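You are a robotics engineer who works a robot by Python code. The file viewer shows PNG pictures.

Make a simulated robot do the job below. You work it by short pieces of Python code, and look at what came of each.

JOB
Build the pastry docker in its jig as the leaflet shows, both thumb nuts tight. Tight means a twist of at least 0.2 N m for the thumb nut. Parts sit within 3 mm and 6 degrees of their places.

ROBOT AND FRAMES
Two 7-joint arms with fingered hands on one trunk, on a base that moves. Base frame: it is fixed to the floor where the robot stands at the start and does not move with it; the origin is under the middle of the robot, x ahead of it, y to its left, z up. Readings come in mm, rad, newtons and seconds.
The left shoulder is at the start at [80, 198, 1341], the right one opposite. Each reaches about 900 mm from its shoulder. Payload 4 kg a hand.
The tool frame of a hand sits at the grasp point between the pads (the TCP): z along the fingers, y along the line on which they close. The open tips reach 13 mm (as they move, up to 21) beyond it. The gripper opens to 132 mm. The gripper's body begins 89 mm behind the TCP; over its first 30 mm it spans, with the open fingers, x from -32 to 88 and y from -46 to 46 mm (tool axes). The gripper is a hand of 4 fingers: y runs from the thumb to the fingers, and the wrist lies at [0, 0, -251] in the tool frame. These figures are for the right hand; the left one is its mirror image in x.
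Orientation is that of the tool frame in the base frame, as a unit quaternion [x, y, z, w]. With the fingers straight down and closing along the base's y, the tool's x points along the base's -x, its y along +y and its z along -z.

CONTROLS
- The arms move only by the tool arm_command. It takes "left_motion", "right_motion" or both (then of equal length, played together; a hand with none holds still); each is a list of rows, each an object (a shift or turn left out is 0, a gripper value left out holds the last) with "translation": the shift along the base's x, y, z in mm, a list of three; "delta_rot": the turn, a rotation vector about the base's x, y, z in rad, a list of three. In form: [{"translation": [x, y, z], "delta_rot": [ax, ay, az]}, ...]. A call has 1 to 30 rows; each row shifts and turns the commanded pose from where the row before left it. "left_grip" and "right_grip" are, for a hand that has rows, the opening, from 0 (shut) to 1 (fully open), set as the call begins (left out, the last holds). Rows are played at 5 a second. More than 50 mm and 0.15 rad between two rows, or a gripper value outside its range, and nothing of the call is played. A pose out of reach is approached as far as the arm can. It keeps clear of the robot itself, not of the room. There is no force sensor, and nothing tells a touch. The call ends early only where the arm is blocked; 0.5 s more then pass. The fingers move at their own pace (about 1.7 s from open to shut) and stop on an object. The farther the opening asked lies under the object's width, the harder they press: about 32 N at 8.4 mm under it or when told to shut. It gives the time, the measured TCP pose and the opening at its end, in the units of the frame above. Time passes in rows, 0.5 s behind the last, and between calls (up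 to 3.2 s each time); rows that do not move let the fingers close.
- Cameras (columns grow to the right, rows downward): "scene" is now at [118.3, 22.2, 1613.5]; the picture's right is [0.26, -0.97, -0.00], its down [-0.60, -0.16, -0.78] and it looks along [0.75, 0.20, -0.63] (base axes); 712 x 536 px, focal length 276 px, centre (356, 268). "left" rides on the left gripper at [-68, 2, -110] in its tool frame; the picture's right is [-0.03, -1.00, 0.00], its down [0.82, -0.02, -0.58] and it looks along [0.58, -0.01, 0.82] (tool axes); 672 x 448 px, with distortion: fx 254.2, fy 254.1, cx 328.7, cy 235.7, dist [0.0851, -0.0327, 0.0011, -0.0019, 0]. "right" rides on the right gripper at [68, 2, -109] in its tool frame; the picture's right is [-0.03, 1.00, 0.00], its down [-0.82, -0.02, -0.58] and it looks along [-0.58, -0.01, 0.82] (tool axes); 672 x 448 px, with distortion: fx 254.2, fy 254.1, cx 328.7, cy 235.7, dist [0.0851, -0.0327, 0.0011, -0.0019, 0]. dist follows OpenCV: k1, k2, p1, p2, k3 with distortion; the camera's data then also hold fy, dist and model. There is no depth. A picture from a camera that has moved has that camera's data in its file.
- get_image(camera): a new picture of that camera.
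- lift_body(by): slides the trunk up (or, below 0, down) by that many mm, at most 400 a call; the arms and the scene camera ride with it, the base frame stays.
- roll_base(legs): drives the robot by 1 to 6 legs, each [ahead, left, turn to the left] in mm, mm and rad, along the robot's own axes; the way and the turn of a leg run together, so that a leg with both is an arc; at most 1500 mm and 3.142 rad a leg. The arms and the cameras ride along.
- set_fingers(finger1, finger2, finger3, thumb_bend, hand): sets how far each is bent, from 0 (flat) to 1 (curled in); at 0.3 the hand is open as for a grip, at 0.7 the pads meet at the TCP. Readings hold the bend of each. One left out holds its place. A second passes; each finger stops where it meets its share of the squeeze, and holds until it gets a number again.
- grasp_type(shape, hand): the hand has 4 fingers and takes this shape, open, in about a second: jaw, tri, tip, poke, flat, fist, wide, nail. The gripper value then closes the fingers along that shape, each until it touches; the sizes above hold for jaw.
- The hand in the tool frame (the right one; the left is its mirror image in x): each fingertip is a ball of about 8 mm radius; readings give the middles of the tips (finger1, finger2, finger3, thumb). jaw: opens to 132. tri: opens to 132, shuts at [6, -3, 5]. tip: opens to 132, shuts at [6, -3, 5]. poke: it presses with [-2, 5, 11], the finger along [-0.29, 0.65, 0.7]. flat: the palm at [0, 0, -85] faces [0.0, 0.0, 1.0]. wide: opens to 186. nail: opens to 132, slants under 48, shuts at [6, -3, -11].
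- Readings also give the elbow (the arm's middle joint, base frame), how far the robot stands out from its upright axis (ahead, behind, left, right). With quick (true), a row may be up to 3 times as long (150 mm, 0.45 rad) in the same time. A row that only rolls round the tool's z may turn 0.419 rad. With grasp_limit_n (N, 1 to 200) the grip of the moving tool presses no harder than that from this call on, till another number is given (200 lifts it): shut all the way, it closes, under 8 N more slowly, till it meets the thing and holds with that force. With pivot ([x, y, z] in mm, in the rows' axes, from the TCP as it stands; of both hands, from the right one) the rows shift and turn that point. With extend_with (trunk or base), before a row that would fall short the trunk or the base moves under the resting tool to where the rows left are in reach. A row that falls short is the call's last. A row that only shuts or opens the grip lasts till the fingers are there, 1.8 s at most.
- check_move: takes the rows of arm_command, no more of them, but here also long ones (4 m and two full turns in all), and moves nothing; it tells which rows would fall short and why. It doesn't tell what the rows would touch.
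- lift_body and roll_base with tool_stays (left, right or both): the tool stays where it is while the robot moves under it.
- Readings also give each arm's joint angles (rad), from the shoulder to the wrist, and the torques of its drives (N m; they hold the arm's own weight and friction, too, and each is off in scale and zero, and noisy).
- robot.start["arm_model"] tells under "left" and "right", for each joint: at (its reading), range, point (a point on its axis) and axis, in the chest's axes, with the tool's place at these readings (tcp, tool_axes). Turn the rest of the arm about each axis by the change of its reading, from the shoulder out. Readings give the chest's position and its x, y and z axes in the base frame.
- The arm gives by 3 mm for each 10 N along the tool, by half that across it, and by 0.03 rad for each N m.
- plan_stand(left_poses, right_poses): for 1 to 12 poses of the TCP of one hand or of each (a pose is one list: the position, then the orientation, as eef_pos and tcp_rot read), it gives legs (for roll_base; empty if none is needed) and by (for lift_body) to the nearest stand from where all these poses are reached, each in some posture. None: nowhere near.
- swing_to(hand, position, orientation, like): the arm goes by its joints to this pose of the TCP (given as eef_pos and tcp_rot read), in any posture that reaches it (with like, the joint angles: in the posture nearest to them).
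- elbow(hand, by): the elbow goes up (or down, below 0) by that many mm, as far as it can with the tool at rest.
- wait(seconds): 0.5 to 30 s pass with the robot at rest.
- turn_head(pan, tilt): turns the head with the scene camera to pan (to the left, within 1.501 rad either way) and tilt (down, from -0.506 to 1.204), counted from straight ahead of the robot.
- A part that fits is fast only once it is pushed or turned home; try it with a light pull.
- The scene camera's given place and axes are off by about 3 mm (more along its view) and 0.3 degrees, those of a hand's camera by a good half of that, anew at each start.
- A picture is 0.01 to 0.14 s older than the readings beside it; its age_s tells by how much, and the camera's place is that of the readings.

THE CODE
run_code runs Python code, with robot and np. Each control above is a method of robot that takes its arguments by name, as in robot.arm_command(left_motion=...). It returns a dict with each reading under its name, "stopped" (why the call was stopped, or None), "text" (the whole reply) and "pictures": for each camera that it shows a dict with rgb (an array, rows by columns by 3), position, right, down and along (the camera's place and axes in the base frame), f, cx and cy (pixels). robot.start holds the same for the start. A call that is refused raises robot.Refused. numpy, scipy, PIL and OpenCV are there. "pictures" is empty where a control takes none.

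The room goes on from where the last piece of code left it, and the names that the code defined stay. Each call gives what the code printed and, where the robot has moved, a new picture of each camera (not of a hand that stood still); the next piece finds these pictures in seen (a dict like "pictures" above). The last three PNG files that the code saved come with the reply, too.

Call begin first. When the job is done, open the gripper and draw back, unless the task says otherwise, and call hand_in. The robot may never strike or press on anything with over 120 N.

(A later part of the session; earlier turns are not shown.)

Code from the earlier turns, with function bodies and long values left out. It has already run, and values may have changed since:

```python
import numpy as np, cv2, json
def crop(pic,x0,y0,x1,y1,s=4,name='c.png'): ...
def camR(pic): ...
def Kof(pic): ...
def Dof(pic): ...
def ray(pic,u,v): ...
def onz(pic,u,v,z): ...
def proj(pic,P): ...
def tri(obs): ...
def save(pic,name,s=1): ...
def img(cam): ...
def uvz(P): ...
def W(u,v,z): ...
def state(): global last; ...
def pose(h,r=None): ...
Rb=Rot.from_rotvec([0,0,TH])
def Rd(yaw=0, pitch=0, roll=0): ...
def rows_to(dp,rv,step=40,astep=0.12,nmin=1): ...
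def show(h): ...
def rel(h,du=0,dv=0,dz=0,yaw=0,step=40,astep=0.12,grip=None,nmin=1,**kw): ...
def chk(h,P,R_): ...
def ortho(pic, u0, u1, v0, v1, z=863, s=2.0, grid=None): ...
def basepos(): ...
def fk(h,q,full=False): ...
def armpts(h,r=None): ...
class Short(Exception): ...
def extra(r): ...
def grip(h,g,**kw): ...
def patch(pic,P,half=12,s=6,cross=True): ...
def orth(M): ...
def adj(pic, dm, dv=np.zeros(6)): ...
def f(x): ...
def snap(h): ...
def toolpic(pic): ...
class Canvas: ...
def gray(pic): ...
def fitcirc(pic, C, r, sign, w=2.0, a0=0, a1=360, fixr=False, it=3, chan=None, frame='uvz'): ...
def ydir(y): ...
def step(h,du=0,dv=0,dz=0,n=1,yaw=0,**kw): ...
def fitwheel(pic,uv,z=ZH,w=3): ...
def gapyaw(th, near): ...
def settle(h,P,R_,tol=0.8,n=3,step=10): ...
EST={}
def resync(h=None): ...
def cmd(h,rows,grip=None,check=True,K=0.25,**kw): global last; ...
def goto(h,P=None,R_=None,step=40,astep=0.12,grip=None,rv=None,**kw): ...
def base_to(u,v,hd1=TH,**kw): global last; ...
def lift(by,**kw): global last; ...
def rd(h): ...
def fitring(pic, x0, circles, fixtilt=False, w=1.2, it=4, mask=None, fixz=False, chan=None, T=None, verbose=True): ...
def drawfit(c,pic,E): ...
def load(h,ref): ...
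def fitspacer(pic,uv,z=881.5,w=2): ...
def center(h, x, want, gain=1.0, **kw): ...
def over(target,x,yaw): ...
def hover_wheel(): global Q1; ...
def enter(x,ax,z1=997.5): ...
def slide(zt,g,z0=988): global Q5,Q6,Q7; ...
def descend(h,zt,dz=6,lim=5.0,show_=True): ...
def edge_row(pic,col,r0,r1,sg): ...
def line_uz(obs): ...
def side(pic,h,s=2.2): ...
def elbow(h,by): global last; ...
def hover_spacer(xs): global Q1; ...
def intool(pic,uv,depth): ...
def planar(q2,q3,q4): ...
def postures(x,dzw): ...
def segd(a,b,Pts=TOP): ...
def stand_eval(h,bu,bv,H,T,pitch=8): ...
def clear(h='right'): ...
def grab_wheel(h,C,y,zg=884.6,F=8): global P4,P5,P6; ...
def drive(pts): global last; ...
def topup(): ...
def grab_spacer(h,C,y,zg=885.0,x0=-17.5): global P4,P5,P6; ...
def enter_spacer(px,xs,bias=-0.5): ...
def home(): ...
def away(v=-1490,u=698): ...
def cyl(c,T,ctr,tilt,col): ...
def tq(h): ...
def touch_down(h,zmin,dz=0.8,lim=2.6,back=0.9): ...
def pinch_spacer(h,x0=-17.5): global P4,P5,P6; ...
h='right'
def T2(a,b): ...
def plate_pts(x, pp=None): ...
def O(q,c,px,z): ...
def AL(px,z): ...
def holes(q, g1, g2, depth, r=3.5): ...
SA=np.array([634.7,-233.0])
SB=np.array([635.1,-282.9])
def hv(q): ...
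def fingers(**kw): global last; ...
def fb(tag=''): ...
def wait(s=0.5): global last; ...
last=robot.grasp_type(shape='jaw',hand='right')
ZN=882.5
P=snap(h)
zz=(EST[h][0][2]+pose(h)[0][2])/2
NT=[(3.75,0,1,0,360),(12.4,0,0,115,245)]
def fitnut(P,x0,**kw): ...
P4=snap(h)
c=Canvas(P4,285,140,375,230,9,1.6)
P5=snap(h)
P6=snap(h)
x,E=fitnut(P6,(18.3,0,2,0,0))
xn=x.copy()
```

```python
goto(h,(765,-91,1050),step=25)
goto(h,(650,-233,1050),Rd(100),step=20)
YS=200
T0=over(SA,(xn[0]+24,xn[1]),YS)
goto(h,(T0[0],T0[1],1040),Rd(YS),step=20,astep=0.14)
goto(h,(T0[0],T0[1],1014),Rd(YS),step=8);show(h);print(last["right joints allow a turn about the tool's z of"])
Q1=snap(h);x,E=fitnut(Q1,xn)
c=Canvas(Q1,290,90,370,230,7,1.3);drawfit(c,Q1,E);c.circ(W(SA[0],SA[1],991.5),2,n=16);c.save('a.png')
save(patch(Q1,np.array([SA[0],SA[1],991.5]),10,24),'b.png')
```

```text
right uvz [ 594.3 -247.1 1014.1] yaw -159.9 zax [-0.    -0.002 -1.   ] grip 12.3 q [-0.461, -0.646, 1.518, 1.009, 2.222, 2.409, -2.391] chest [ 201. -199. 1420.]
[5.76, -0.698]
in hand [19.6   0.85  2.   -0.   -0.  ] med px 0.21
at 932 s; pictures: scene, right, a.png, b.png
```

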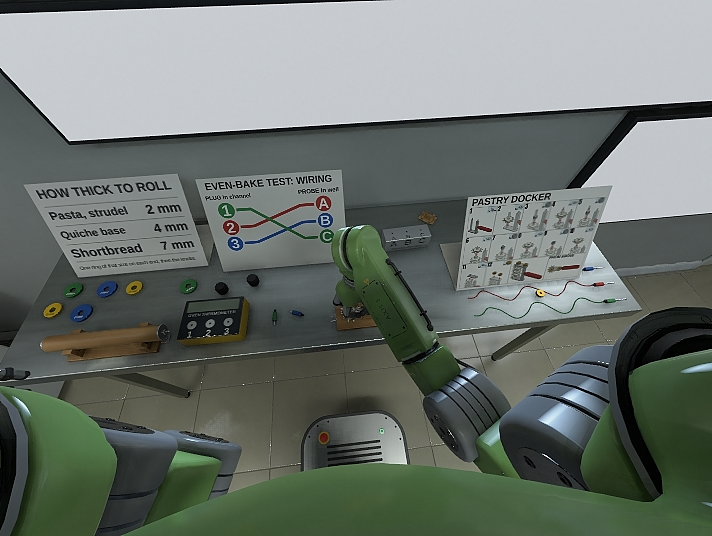

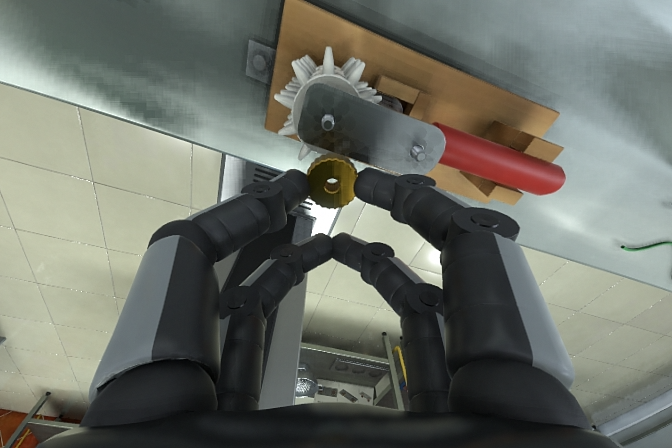

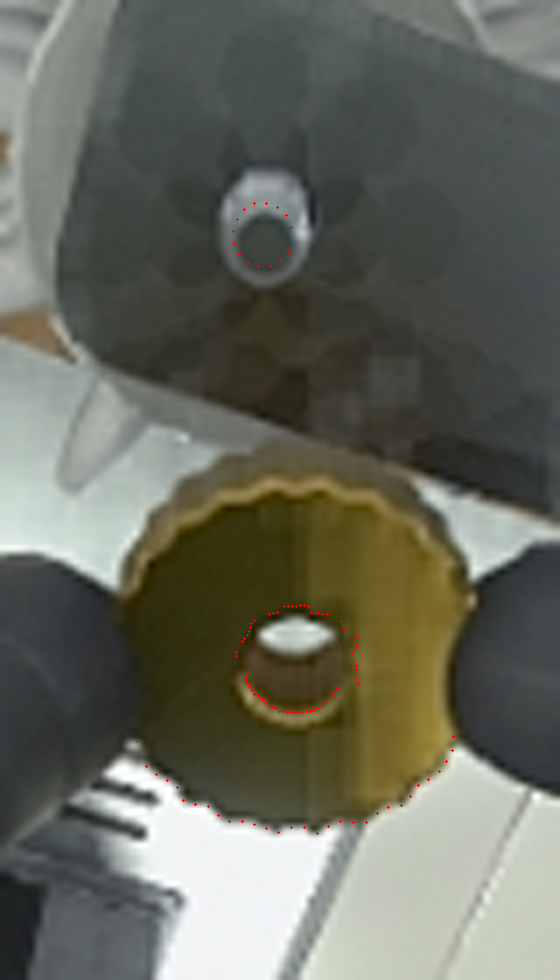

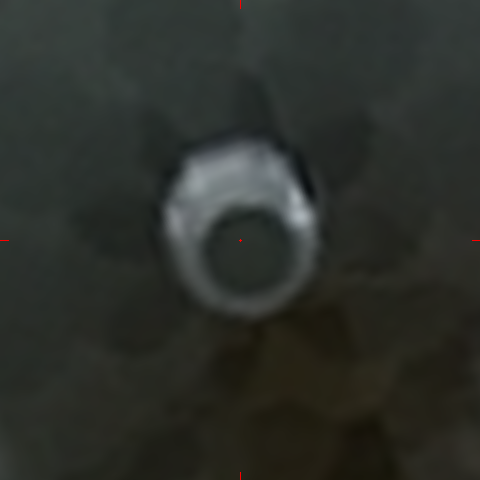

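```python
def stud(q,S,zz=None,r=1.95,w=1.0,verbose=False):
    # a stud's flat top in the tool frame, refined from its expected place
    zz=q['tcp'][2] if zz is None else zz
    t=q['rot'].inv().apply(W(S[0],S[1],991.5)-np.array([q['tcp'][0],q['tcp'][1],zz]))
    return t
def studview(q,S,zz,k=24,half=8):
    t=stud(q,S,zz);T=toolpic(q);g=(np.arange(2*half*k)+.5)/k-half
    yy,xx=np.meshgrid(g,-g);Pp=np.stack([t[0]+xx,t[1]+yy,t[2]+0*xx],-1).reshape(-1,3)
    m=proj(T,Pp).reshape(len(g),len(g),2).astype(np.float32)
    o=cv2.remap(q['rgb'],m[...,0],m[...,1],cv2.INTER_CUBIC);o=np.clip(o*1.4,0,255).astype(np.uint8)
    c_=half*k
    for i in range(-half+1,half):
        L_=14 if i==0 else 6
        for a_,b_ in(((c_+i*k,0),(c_+i*k,L_)),((0,c_+i*k),(L_,c_+i*k))): cv2.line(o,a_,b_,(255,0,0),1)
    cv2.circle(o,(c_,c_),1,(255,0,0),-1);cv2.circle(o,(c_,c_),int(3.3*k),(255,255,0),1)
    return o,t
oa,ta=studview(Q1,SA,1014);ob,tb=studview(Q1,SB,1014);print(ta.round(2),tb.round(2))
xn=np.array([19.45,0.8,2,0,0])
T0=over((634.3,-233.3),xn,YS)
goto(h,(T0[0],T0[1],1012),Rd(YS),step=6);goto(h,(T0[0],T0[1],1007),Rd(YS),step=2.5);rd(h)
Q2=snap(h);o2,t2=studview(Q2,SB,1007);print(t2.round(2),stud(Q2,SA,1007).round(2))
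save(np.hstack([oa,ob,o2]),'a.png');Canvas(Q2,300,150,365,220,12,1.5).save('b.png')
```

```text
[42.84  0.59 22.46] [26.05 47.58 22.56]
meas [ 617.8 -240.1 1008. ] aim [ 616.3 -239.4 1007.3] tq [-1.16, 5.82, 10.26, 12.22, -0.09, -0.2, -0.1] w 12.3 tips [17.5, 5.4, 6.6, 3.9, -4.8, 5.0, -16.3, 5.0]
[ 1.56 46.16 15.58] [18.36 -0.83 15.48]
at 934 s; pictures: scene, right, a.png, b.png
```

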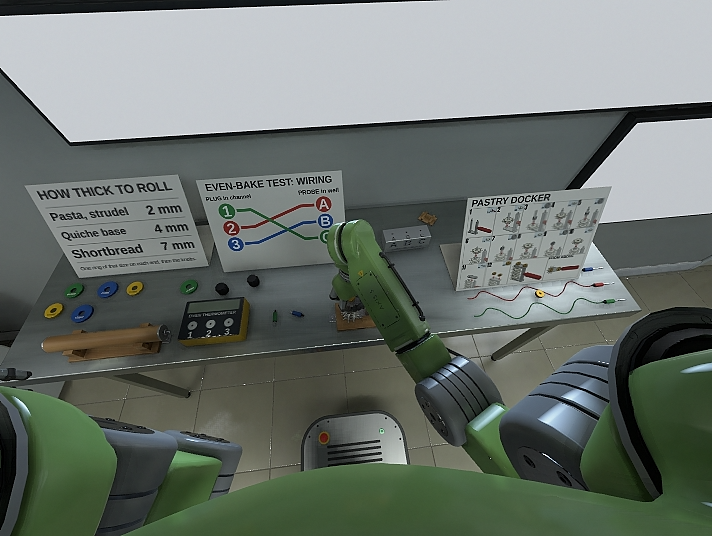

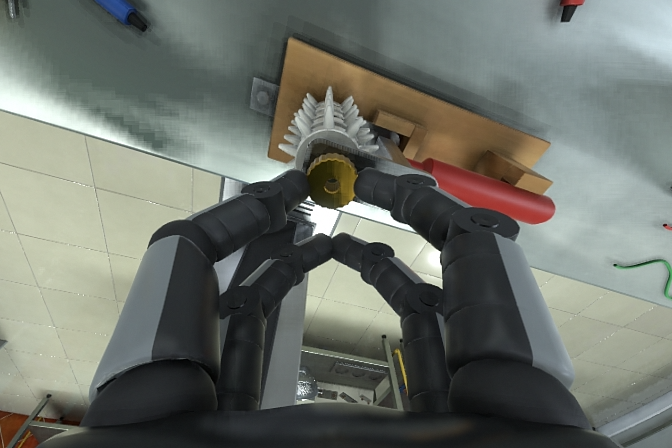

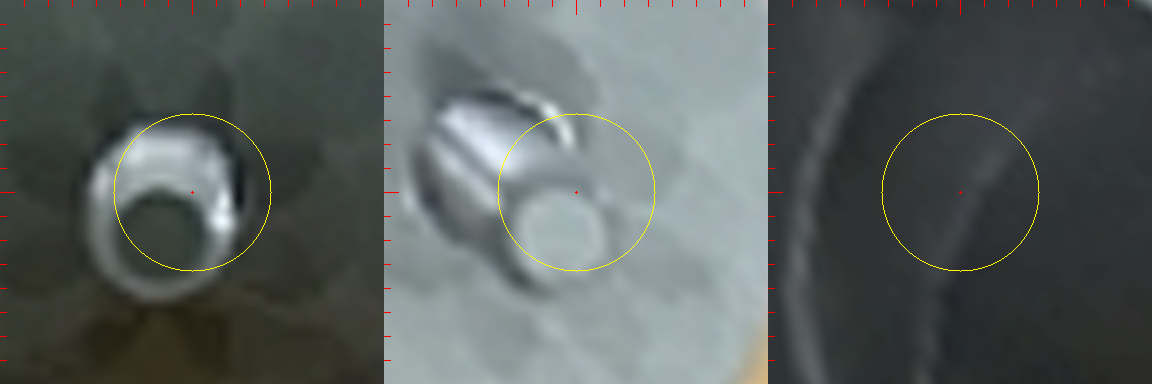

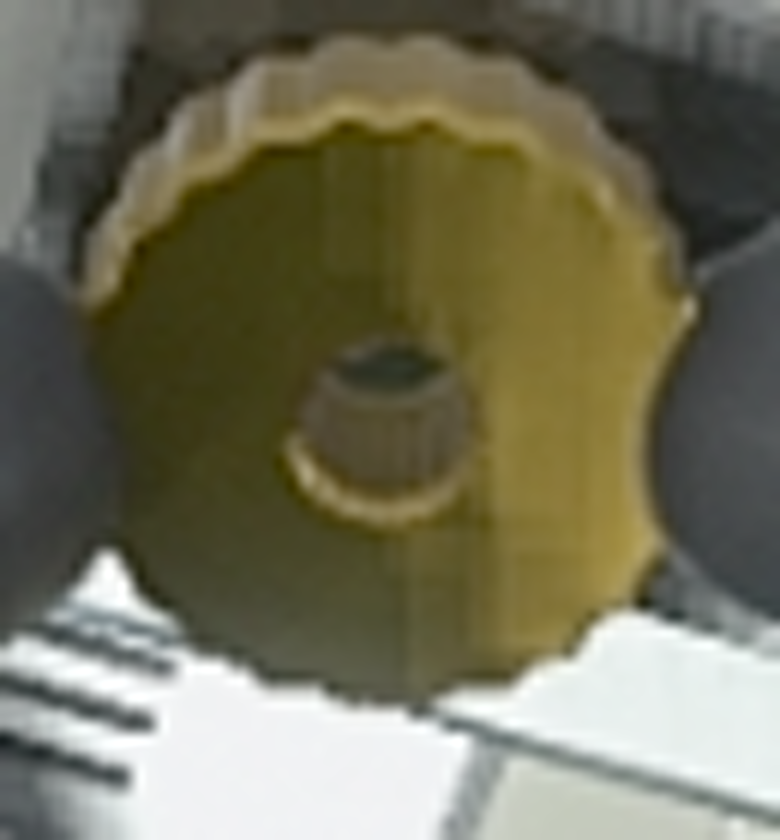

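```python
def tortho(q,cx,cy,depth,half=30,k=10,gain=1.3):
    T=toolpic(q);g=(np.arange(2*half*k)+.5)/k-half
    yy,xx=np.meshgrid(g,-g);Pp=np.stack([cx+xx,cy+yy,depth+0*xx],-1).reshape(-1,3)
    m=proj(T,Pp).reshape(len(g),len(g),2).astype(np.float32)
    return np.clip(cv2.remap(q['rgb'],m[...,0],m[...,1],cv2.INTER_CUBIC)*gain,0,255).astype(np.uint8)
HUB=[(18.55,0,0,-75,60)]
xa,Ea=fitring(Q1,(40.9,-0.8,1014-977,0,0),[(18.55,0,0,-110,60)],fixtilt=True,fixz=True,w=1.5)
xb,Eb=fitring(Q2,(18,-0.5,1007.5-977,0,0),[(18.55,0,0,-70,55)],fixtilt=True,fixz=True,w=2)
o1=tortho(Q1,40.9,-0.8,1014-977);o2=tortho(Q2,xn[0],xn[1],1007.5-977)
for o in (o1,o2): cv2.circle(o,(300,300),186,(255,0,0),1);cv2.circle(o,(300,300),2,(255,0,0),-1)
save(np.hstack([o1,o2]),'a.png')
```

```text
in hand [40.8  -0.65 37.   -0.    0.  ] med px 0.09
in hand [18.02 -1.01 30.5  -0.   -0.  ] med px 0.08
at 934 s; pictures: a.png
```

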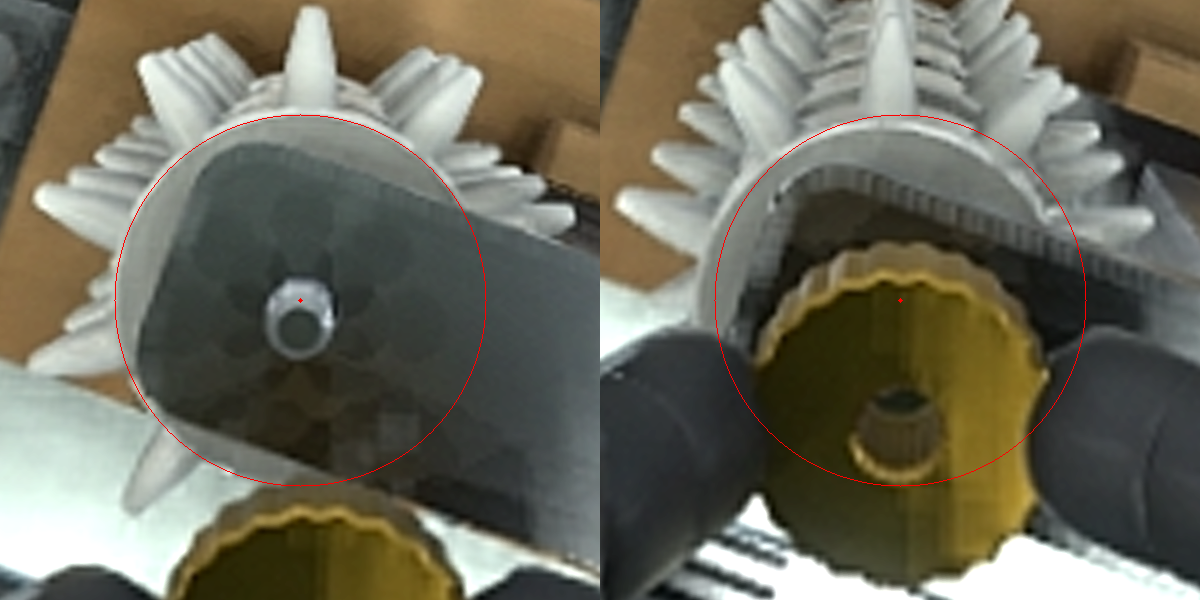

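```python
def hubfit(q,zz,g=None,a=(-70,55)):
    g=xn if g is None else g
    x,E=fitring(q,(g[0],g[1],zz-977,0,0),[(18.55,0,0,a[0],a[1])],fixtilt=True,fixz=True,w=2,verbose=False);return x
center(h,(18.3,-1.0),xn,K=0);step(h,n=1,K=0);rd(h)
Q3=snap(h);print(hubfit(Q3,1007.5).round(2))
descend(h,1005.2,1.0);Q4=snap(h);print(hubfit(Q4,1005.5).round(2))
os_=[tortho(Q3,xn[0],xn[1],1007.5-977),tortho(Q4,xn[0],xn[1],1005.5-977)]
for o in os_: cv2.circle(o,(300,300),186,(255,0,0),1)
save(np.hstack(os_),'a.png');save(np.hstack([Canvas(q,315,168,350,200,16,1.7).im for q in (Q3,Q4)]),'b.png')
```

```text
meas [ 613.9 -238.7 1007.6] aim [ 614.6 -238.1 1007.3] tq [-1.31, 6.09, 9.87, 10.79, -0.2, -0.1, -0.13] w 12.3 tips [17.5, 5.4, 6.6, 3.9, -4.8, 5.0, -16.3, 5.0]
[19.25  0.84 30.5  -0.   -0.  ]
meas [ 614.2 -238.3 1006.8] aim [ 614.6 -238.1 1006.3] tq [-1.92, 6.12, 9.84, 12.23, -0.08, -0.2, -0.12] w 12.3 tips [17.5, 5.4, 6.6, 3.9, -4.8, 5.0, -16.3, 5.0]
meas [ 614.5 -238.2 1005. ] aim [ 614.6 -238.1 1005.3] tq [-1.76, 6.51, 10.16, 10.84, -0.05, -0.1, -0.03] w 12.3 tips [17.5, 5.4, 6.6, 3.9, -4.8, 5.0, -16.3, 5.0]
[19.12  1.05 28.5  -0.   -0.  ]
at 936 s; pictures: scene, a.png, b.png
```

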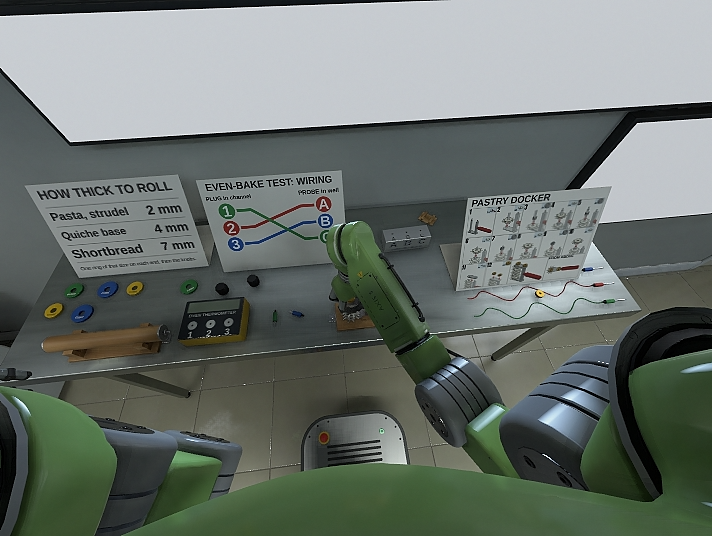

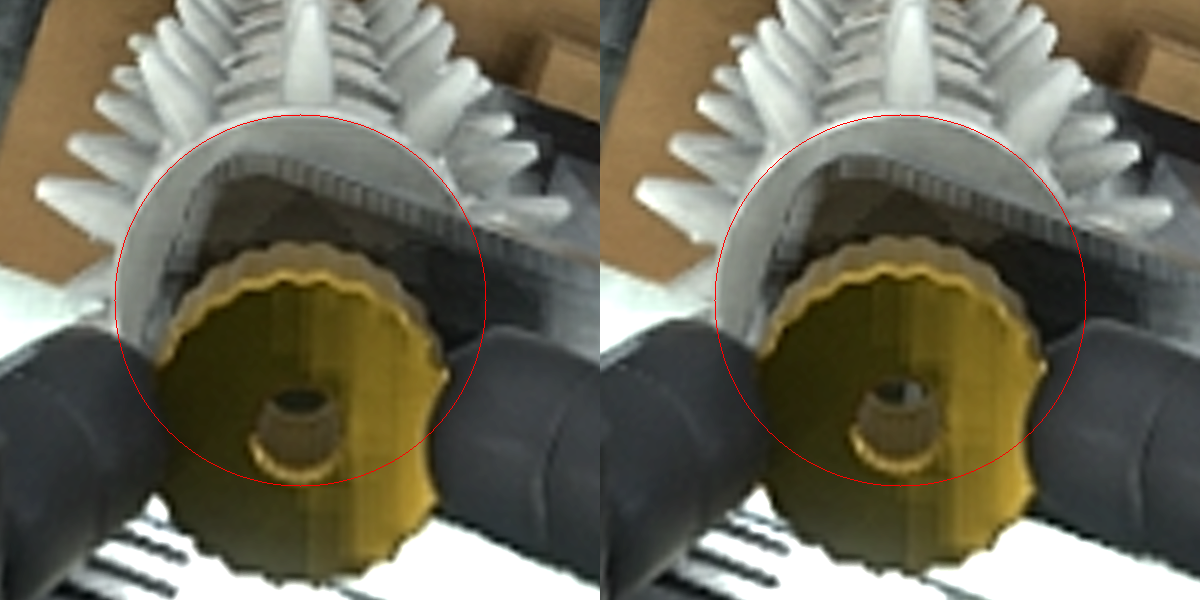

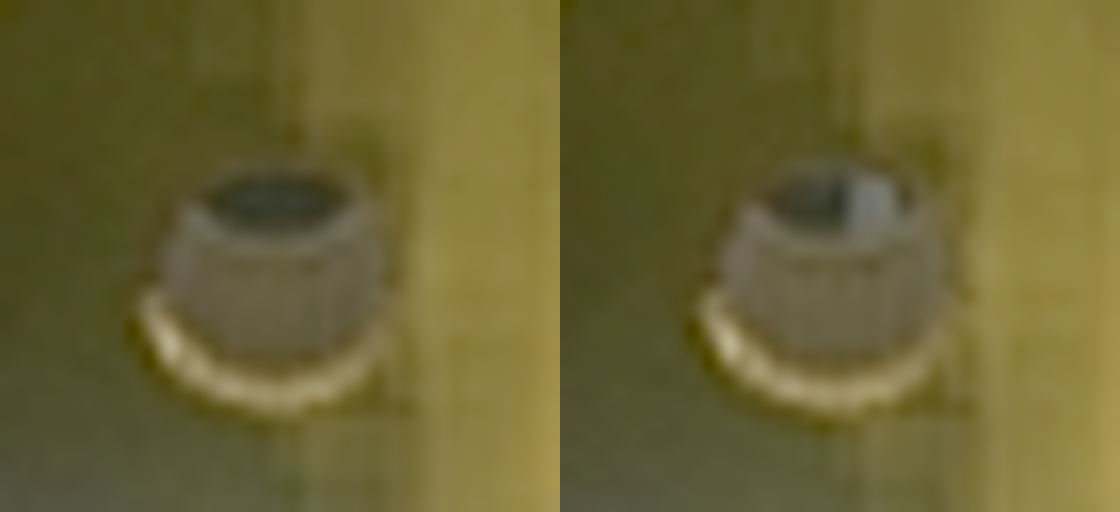

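```python
def press(h,zmin,dz=0.6,lim=2.4):
    ref=[tq(h)];log=[]
    while EST[h][0][2]>zmin:
        step(h,dz=-dz,K=0);l=np.mean(ref[:5])-tq(h);log.append((round(EST[h][0][2],1),round(pose(h)[0][2],1),round(l,1)))
        if l>lim and len(log)>1 and log[-2][2]>0.8: break
        ref.append(tq(h))
    print(log)
press(h,996)
Q5=snap(h);x,E=fitnut(Q5,xn);print(hubfit(Q5,pose(h)[0][2]).round(2));rd(h)
save(np.hstack([Canvas(q,295,140,370,220,9,1.7).im for q in (Q4,Q5)]),'a.png')
```

```text
[(np.float64(1004.6), np.float64(1004.9), np.float64(0.6)), (np.float64(1004.0), np.float64(1005.2), np.float64(-1.6)), (np.float64(1003.4), np.float64(1003.2), np.float64(-0.6)), (np.float64(1002.8), np.float64(1002.3), np.float64(1.3)), (np.float64(1002.2), np.float64(1002.2), np.float64(-1.1)), (np.float64(1001.6), np.float64(1000.8), np.float64(-1.3)), (np.float64(1001.0), np.float64(1000.5), np.float64(1.0)), (np.float64(1000.4), np.float64(1000.3), np.float64(2.0)), (np.float64(999.8), np.float64(1000.3), np.float64(2.5))]
in hand [18.54  1.23  2.    0.    0.  ] med px 0.23
[18.39  1.19 23.3  -0.   -0.  ]
meas [ 615.8 -238.3 1000.3] aim [ 614.6 -238.1  999.8] tq [-1.37, 5.82, 8.94, 10.4, -0.3, -0.2, 0.01] w 13.0 tips [18.3, 4.8, 6.6, 3.9, -4.8, 5.0, -16.4, 5.5]
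at 940 s; pictures: scene, right, a.png
```

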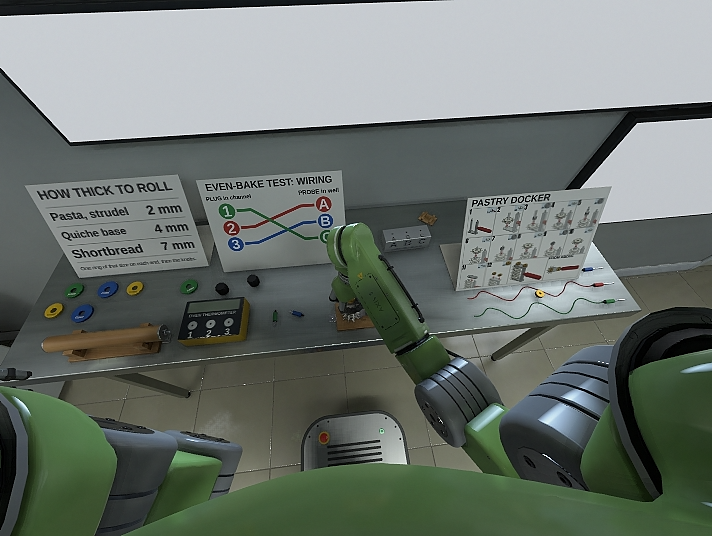

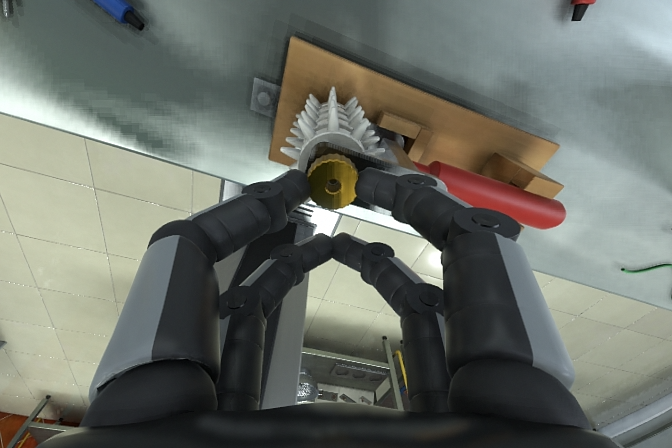

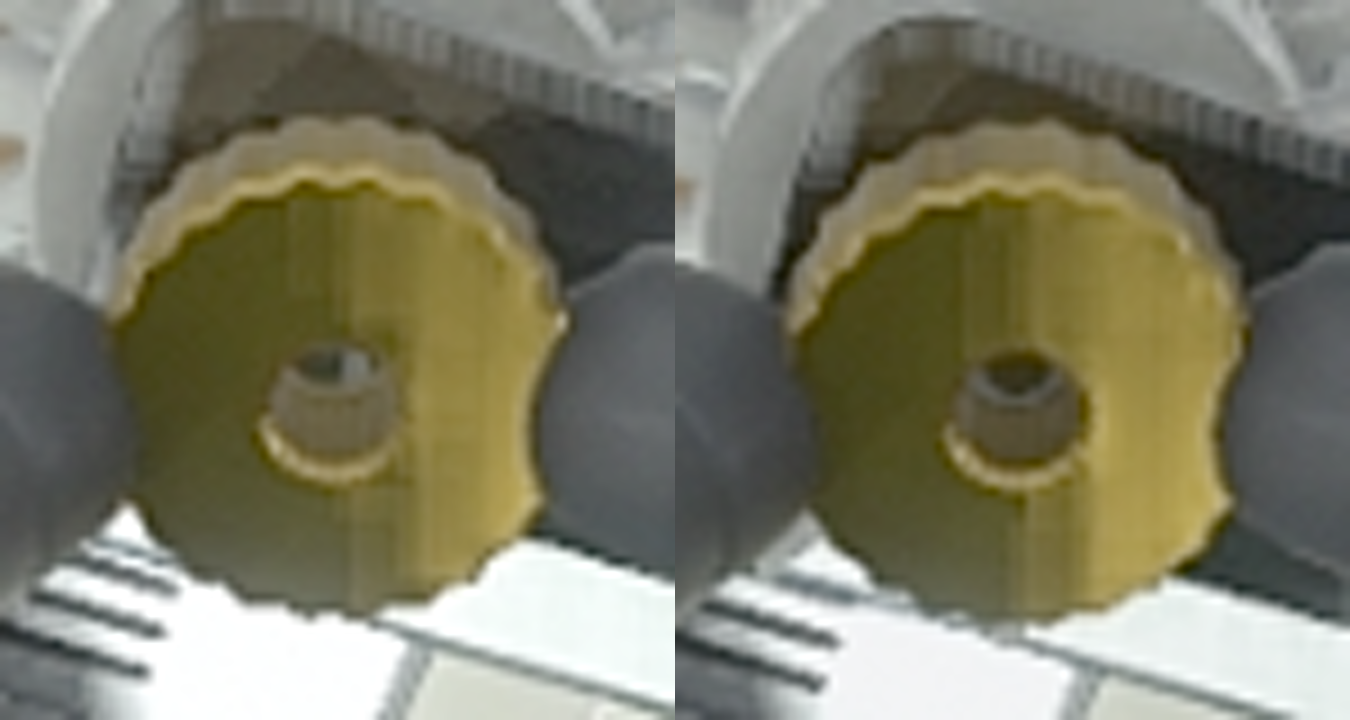

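```python
def curyaw():
    M=(Rb.inv()*EST[h][1]).as_matrix();return np.degrees(np.arctan2(-M[1,0],-M[0,0]))
def turn(deg,xn,dz=0,ast=0.14):
    n=int(np.ceil(abs(np.radians(deg))/ast));pv=EST[h][1].apply([xn[0],xn[1],0])
    rows=[{'translation':[0,0,dz/n],'delta_rot':[0,0,float(np.radians(deg)/n)]} for i in range(n)]
    for i in range(0,n,30):
        pv=EST[h][1].apply([xn[0],xn[1],0])
        cmd(h,rows[i:i+30],K=0,pivot=[float(a) for a in pv])
def st(xn,tag=''):
    p_,R_=pose(h);ax=uvz(p_+R_.apply([xn[0],xn[1],0]));t=last[h+'_joint torques']
    print(tag,'yaw %.0f axis'%curyaw(),ax.round(1),'aimz %.1f'%EST[h][0][2],'sum %.1f'%tq(h),'tq',t,'tips',np.array(last[h+'_fingertips'])[[0,3]].round(1).tolist())
xp=np.array([19.0,1.0]);ims=[]
st(xp)
for i in range(4):
    turn(-55,xp,dz=-0.15);st(xp);q=snap(h);ims.append(q);x,E=fitnut(q,xn)
save(np.hstack([Canvas(q,295,140,370,220,6,1.7).im for q in ims]),'a.png')
```

```text
yaw -160 axis [ 634.  -232.7 1000.3] aimz 999.8 sum 25.2 tq [-1.37, 5.82, 8.94, 10.4, -0.3, -0.2, 0.01] tips [[17.8, 18.3, 4.8], [18.4, -16.4, 5.5]]
 yaw 145 axis [ 632.  -232.1  999.7] aimz 999.7 sum 23.6 tq [-0.95, 5.07, 9.26, 9.31, -0.54, -0.02, -0.09] tips [[18.7, 17.8, 5.8], [18.4, -16.4, 5.5]]
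in hand [18.77  0.32  2.   -0.    0.  ] med px 0.2
 yaw 90 axis [ 634.1 -231.3  999.8] aimz 999.5 sum 27.0 tq [-1.62, 6.59, 9.31, 11.11, -0.07, -0.07, -0.05] tips [[18.8, 19.7, 5.2], [18.4, -16.4, 5.5]]
in hand [18.87  0.86  2.   -0.    0.  ] med px 0.25
 yaw 35 axis [ 633.  -233.3  999.9] aimz 999.4 sum 29.2 tq [-1.56, 8.15, 9.96, 11.12, -0.04, 0.19, -0.09] tips [[18.8, 19.7, 5.2], [18.4, -16.4, 5.5]]
in hand [19.02  0.76  2.   -0.    0.  ] med px 0.16
 yaw -20 axis [ 632.3 -233.2 1000.7] aimz 999.2 sum 27.4 tq [-0.8, 8.02, 8.44, 10.9, 0.12, 0.09, 0.06] tips [[18.0, 18.1, 4.5], [18.0, -17.3, 5.3]]
in hand [18.62  0.85  2.    0.    0.  ] med px 0.24
at 948 s; pictures: scene, right, a.png
```

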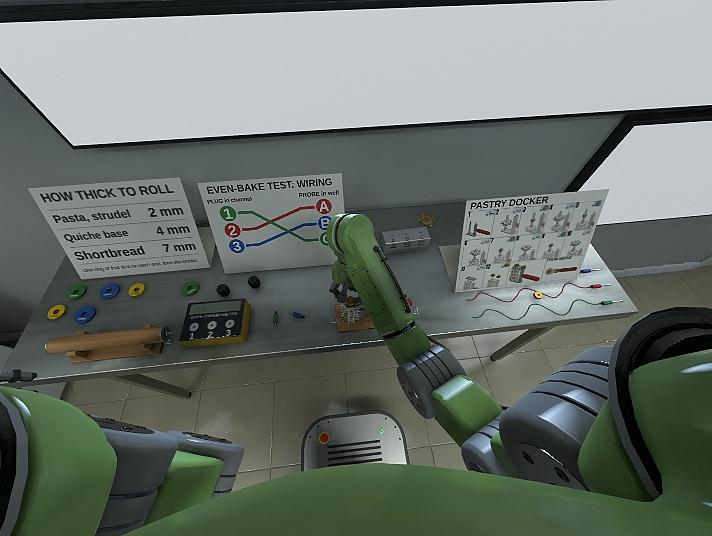

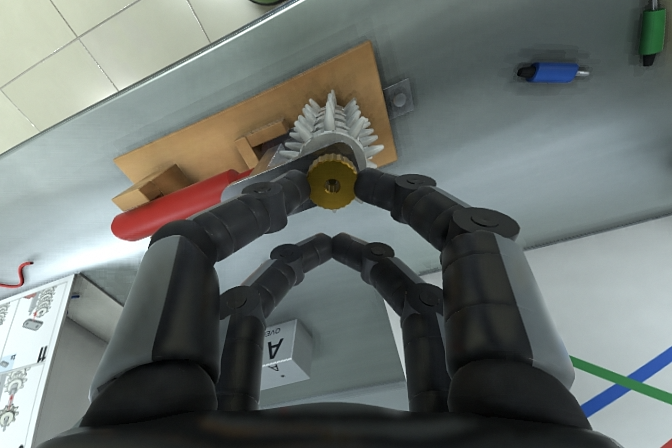

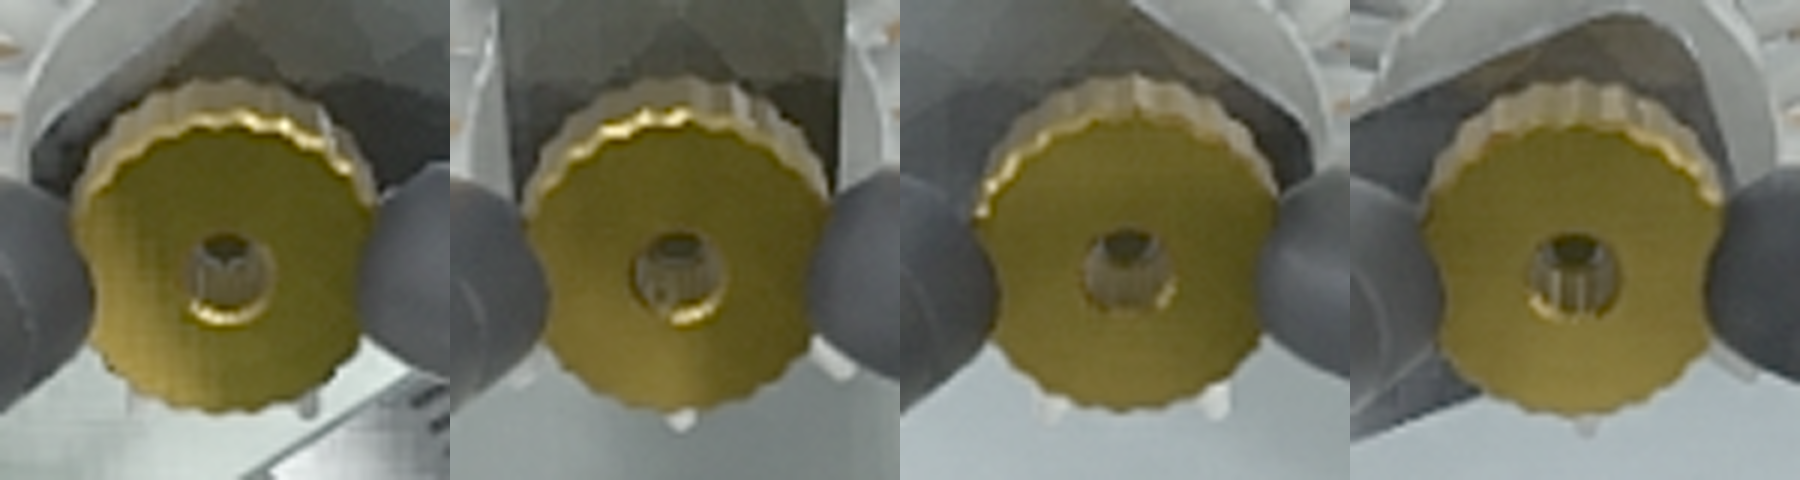

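```python
def nuth(q,a=(-70,55)):
    # height of the nut's top over the wheel's top, from the parallax between the two
    zz=q['tcp'][2];xh,E=fitring(q,(19,1,zz-977,0,0),[(18.55,0,0,a[0],a[1])],fixtilt=True,fixz=True,w=2,verbose=False)
    x,E=fitnut(q,(19,1,2,0,0),verbose=False)
    d=(68-xh[0])/(68-x[0])*111-109
    return xh,x,zz-d
print('before',nuth(Q4)[2].round(1),nuth(Q5)[2].round(1))
grip(h,0.25,K=0);st(xp,'open');qa=snap(h)
turn(220,xp,dz=0,ast=0.148);st(xp);qb=snap(h);xh,x,zn=nuth(qb);print(xh.round(2),x.round(2),zn.round(1))
save(np.hstack([Canvas(q,285,130,380,220,7,1.7).im for q in (qa,qb)]),'a.png')
```

```text
before 1002.2 997.9
open yaw -20 axis [ 632.3 -233.  1000.3] aimz 999.2 sum 29.1 tq [-1.24, 8.27, 9.01, 11.79, -0.05, -0.19, 0.0] tips [[17.4, 23.6, 6.3], [17.9, -24.1, 5.1]]
 yaw -160 axis [ 633.8 -230.7  999.3] aimz 999.2 sum 26.8 tq [-1.17, 5.98, 10.41, 10.39, -0.26, -0.05, -0.16] tips [[17.4, 23.6, 6.3], [17.9, -24.1, 5.1]]
[18.47  2.86 22.4  -0.   -0.  ] [18.54  2.93  2.   -0.    0.  ] 997.2
at 955 s; pictures: scene, right, a.png
```

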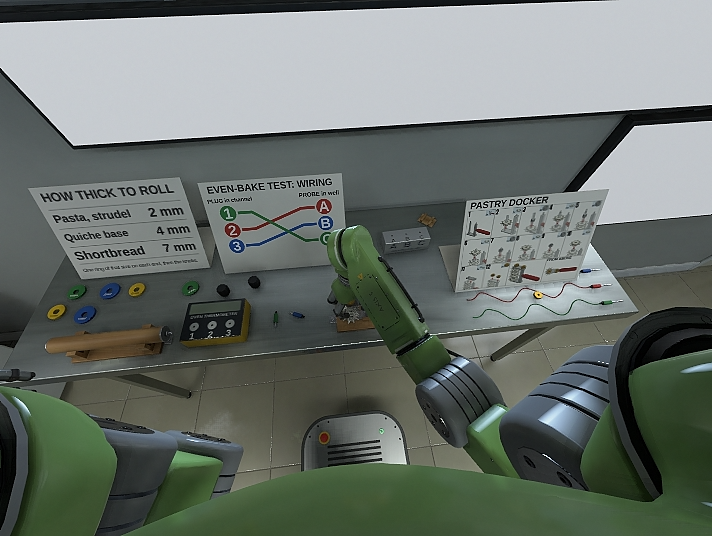

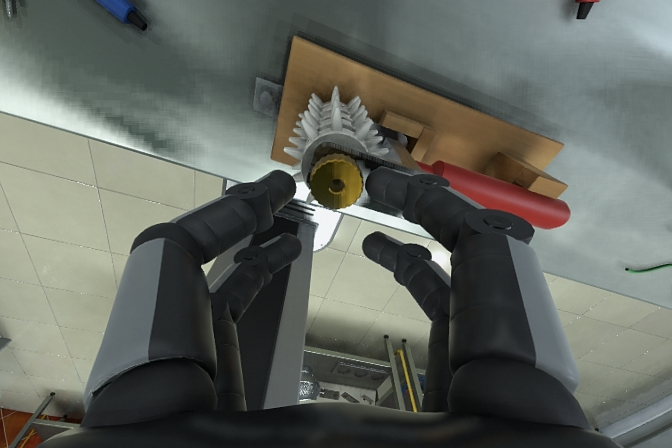

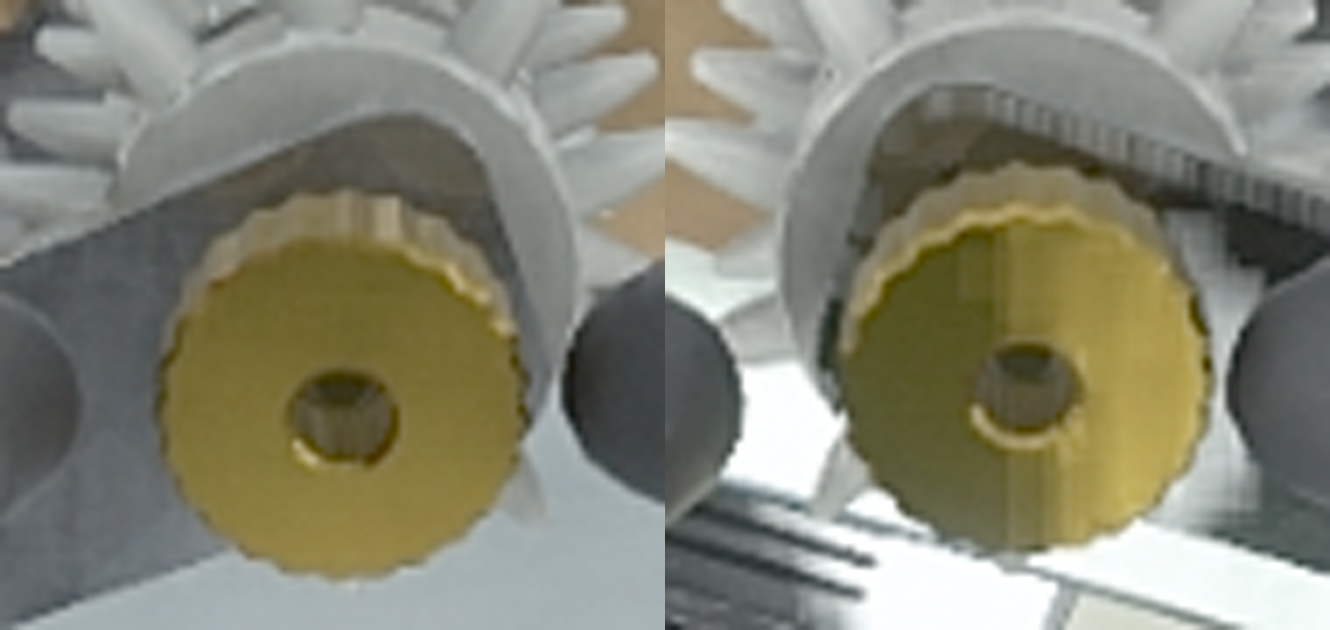

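```python
XP=np.array([18.5,0.5]);ZLOG=[]
def settle(zt,XP=XP,tol=0.6):
    for i in range(3):
        q=snap(h);d=zt_depth(q,zt)
        x,E=fitnut(q,(XP[0],XP[1],d,0,0),verbose=False)
        if np.hypot(*(x[:2]-XP))<tol: break
        center(h,x,XP,K=0,gain=0.85);step(h,n=1,K=0)
    return q,x
def zt_depth(q,zn): return (q['tcp'][2]+EST[h][0][2])/2-zn
def stroke(zn,F=10,deg=220,parts=4,dz=-0.6,zmin=995.8):
    global qs
    zt=max(zn+1.0,zmin);step(h,dz=zt-EST[h][0][2],n=2,K=0)
    q,x=settle(zn);print('nut at',x.round(2))
    grip(h,0.0,grasp_limit_n=F,K=0);step(h,n=2,K=0);st(XP,'shut');qs=[snap(h)]
    dz=max(dz,zmin-zt)
    for i in range(parts):
        turn(-deg/parts,XP,dz=dz/parts);st(XP);qs.append(snap(h))
    save(np.hstack([Canvas(q,298,145,366,215,5,1.7).im for q in qs]),'a.png')
def windback(deg=220,g=0.29,up=2):
    global qb
    grip(h,g,K=0)
    if up: step(h,dz=up,K=0)
    turn(deg,XP,dz=0,ast=0.148);step(h,n=1,K=0);qb=snap(h);xh,x,zn=nuth(qb);print('nut top',zn.round(1),xh[:2].round(1),x[:2].round(1));ZLOG.append(zn)
    Canvas(qb,285,130,380,220,8,1.7).save('b.png');return zn
grip(h,0.29,K=0)
stroke(997.2);zn=windback()
```

```text
nut at [18.86  0.47  0.75  0.    0.  ]
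shut yaw -160 axis [ 632.7 -233.1  997.3] aimz 998.2 sum 27.3 tq [-1.71, 6.13, 10.08, 11.08, -0.01, -0.01, -0.06] tips [[18.5, 18.2, 5.1], [18.1, -16.8, 5.2]]
 yaw 145 axis [ 632.9 -231.   997.2] aimz 998.0 sum 29.0 tq [-1.11, 6.86, 10.27, 11.92, -0.53, -0.07, -0.11] tips [[17.9, 16.7, 5.2], [18.1, -16.8, 5.2]]
 yaw 90 axis [ 633.9 -232.   997.7] aimz 997.9 sum 28.5 tq [-1.33, 7.38, 9.38, 11.75, -0.64, -0.3, -0.09] tips [[17.9, 16.7, 5.2], [17.9, -18.5, 4.5]]
 yaw 35 axis [ 632.1 -232.2  998.4] aimz 997.7 sum 29.0 tq [-0.72, 7.91, 9.93, 11.18, -0.77, -0.35, -0.07] tips [[17.9, 16.7, 5.2], [18.1, -17.1, 4.7]]
 yaw -20 axis [ 632.4 -233.8  997. ] aimz 997.6 sum 28.0 tq [-1.77, 8.15, 8.79, 11.07, -0.2, -0.07, -0.12] tips [[17.9, 16.7, 5.2], [18.1, -17.1, 4.7]]
nut top 995.6 [19.   1.7] [19.6  1.6]
at 976 s; pictures: scene, right, a.png, b.png
```

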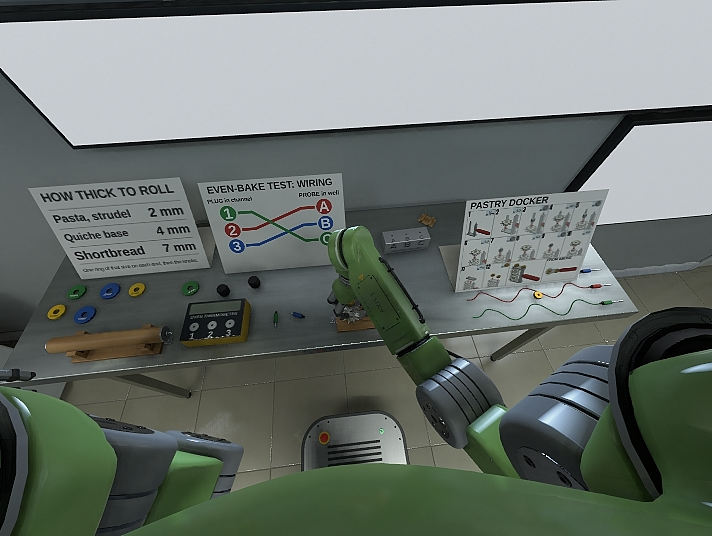

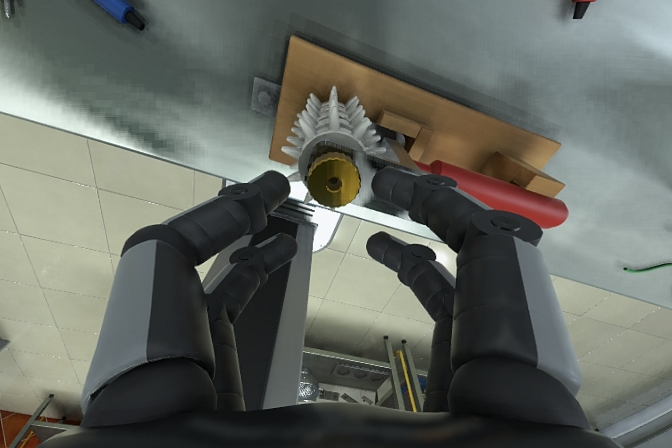

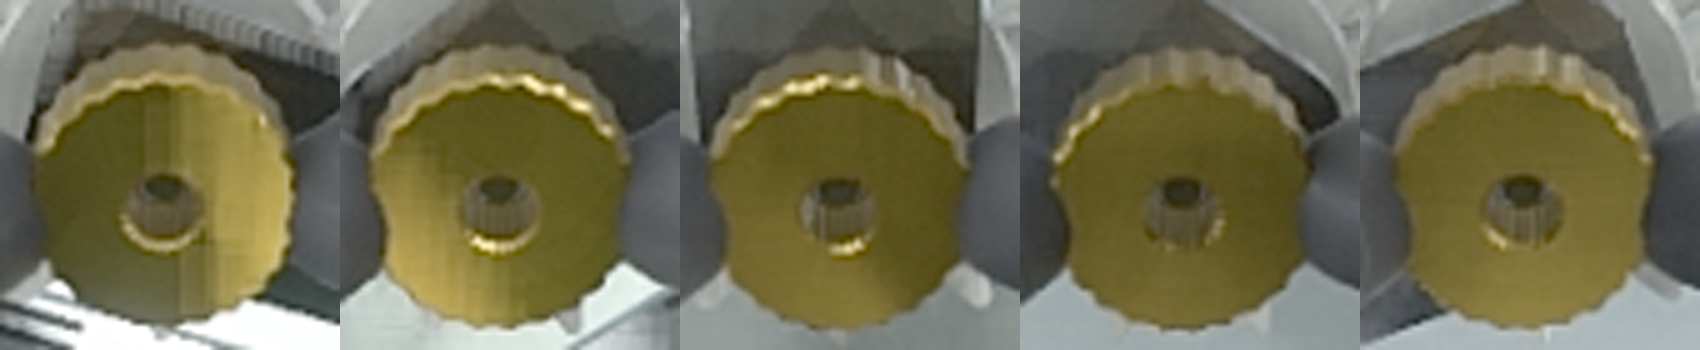

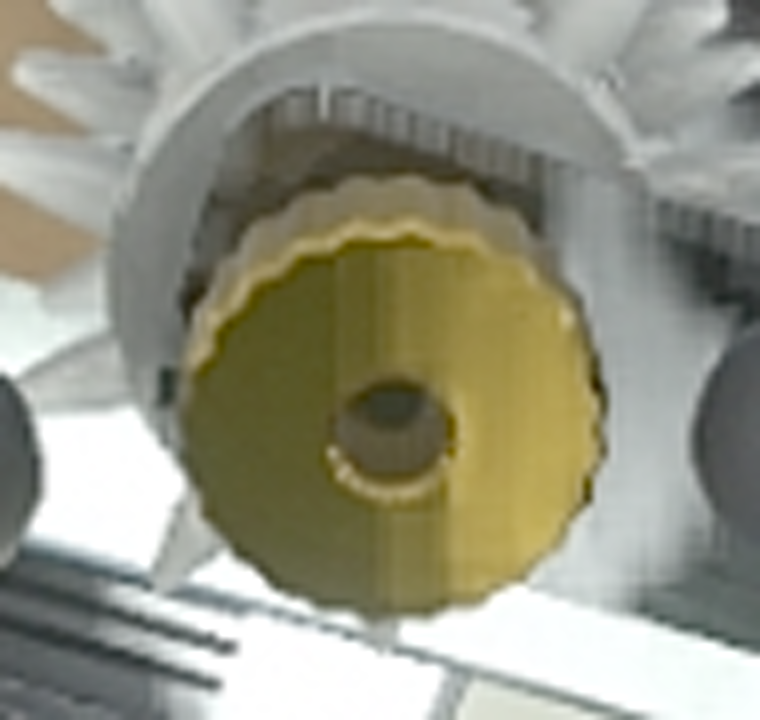

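```python
stroke(996.0);zn=windback()
```

```text
nut at [18.14  0.76  0.85  0.    0.  ]
shut yaw -160 axis [ 632.4 -232.7  996.5] aimz 997.0 sum 27.3 tq [-1.5, 5.8, 10.13, 11.34, -0.25, -0.05, -0.05] tips [[17.9, 18.1, 5.0], [17.9, -17.0, 5.4]]
 yaw 145 axis [ 634.  -232.3  997.7] aimz 996.8 sum 29.1 tq [-1.45, 6.82, 9.93, 12.4, -0.44, -0.18, -0.05] tips [[17.9, 18.1, 5.0], [17.9, -17.0, 5.4]]
 yaw 90 axis [ 634.2 -233.3  997. ] aimz 996.7 sum 28.4 tq [-1.52, 7.63, 9.52, 11.29, -0.07, 0.04, -0.09] tips [[17.9, 18.1, 5.0], [17.9, -17.0, 5.4]]
 yaw 35 axis [ 634.6 -232.3  997.8] aimz 996.5 sum 29.8 tq [-1.29, 8.46, 9.83, 11.55, -0.47, 0.08, -0.13] tips [[17.9, 18.1, 5.0], [17.9, -17.0, 5.4]]
 yaw -20 axis [ 633.8 -232.3  998. ] aimz 996.4 sum 31.6 tq [-1.84, 9.33, 9.88, 12.44, -0.1, 0.04, -0.14] tips [[17.9, 18.1, 5.0], [17.9, -17.0, 5.4]]
nut top 994.9 [18.6  0.7] [19.6  0.7]
at 996 s; pictures: scene, a.png, b.png
```

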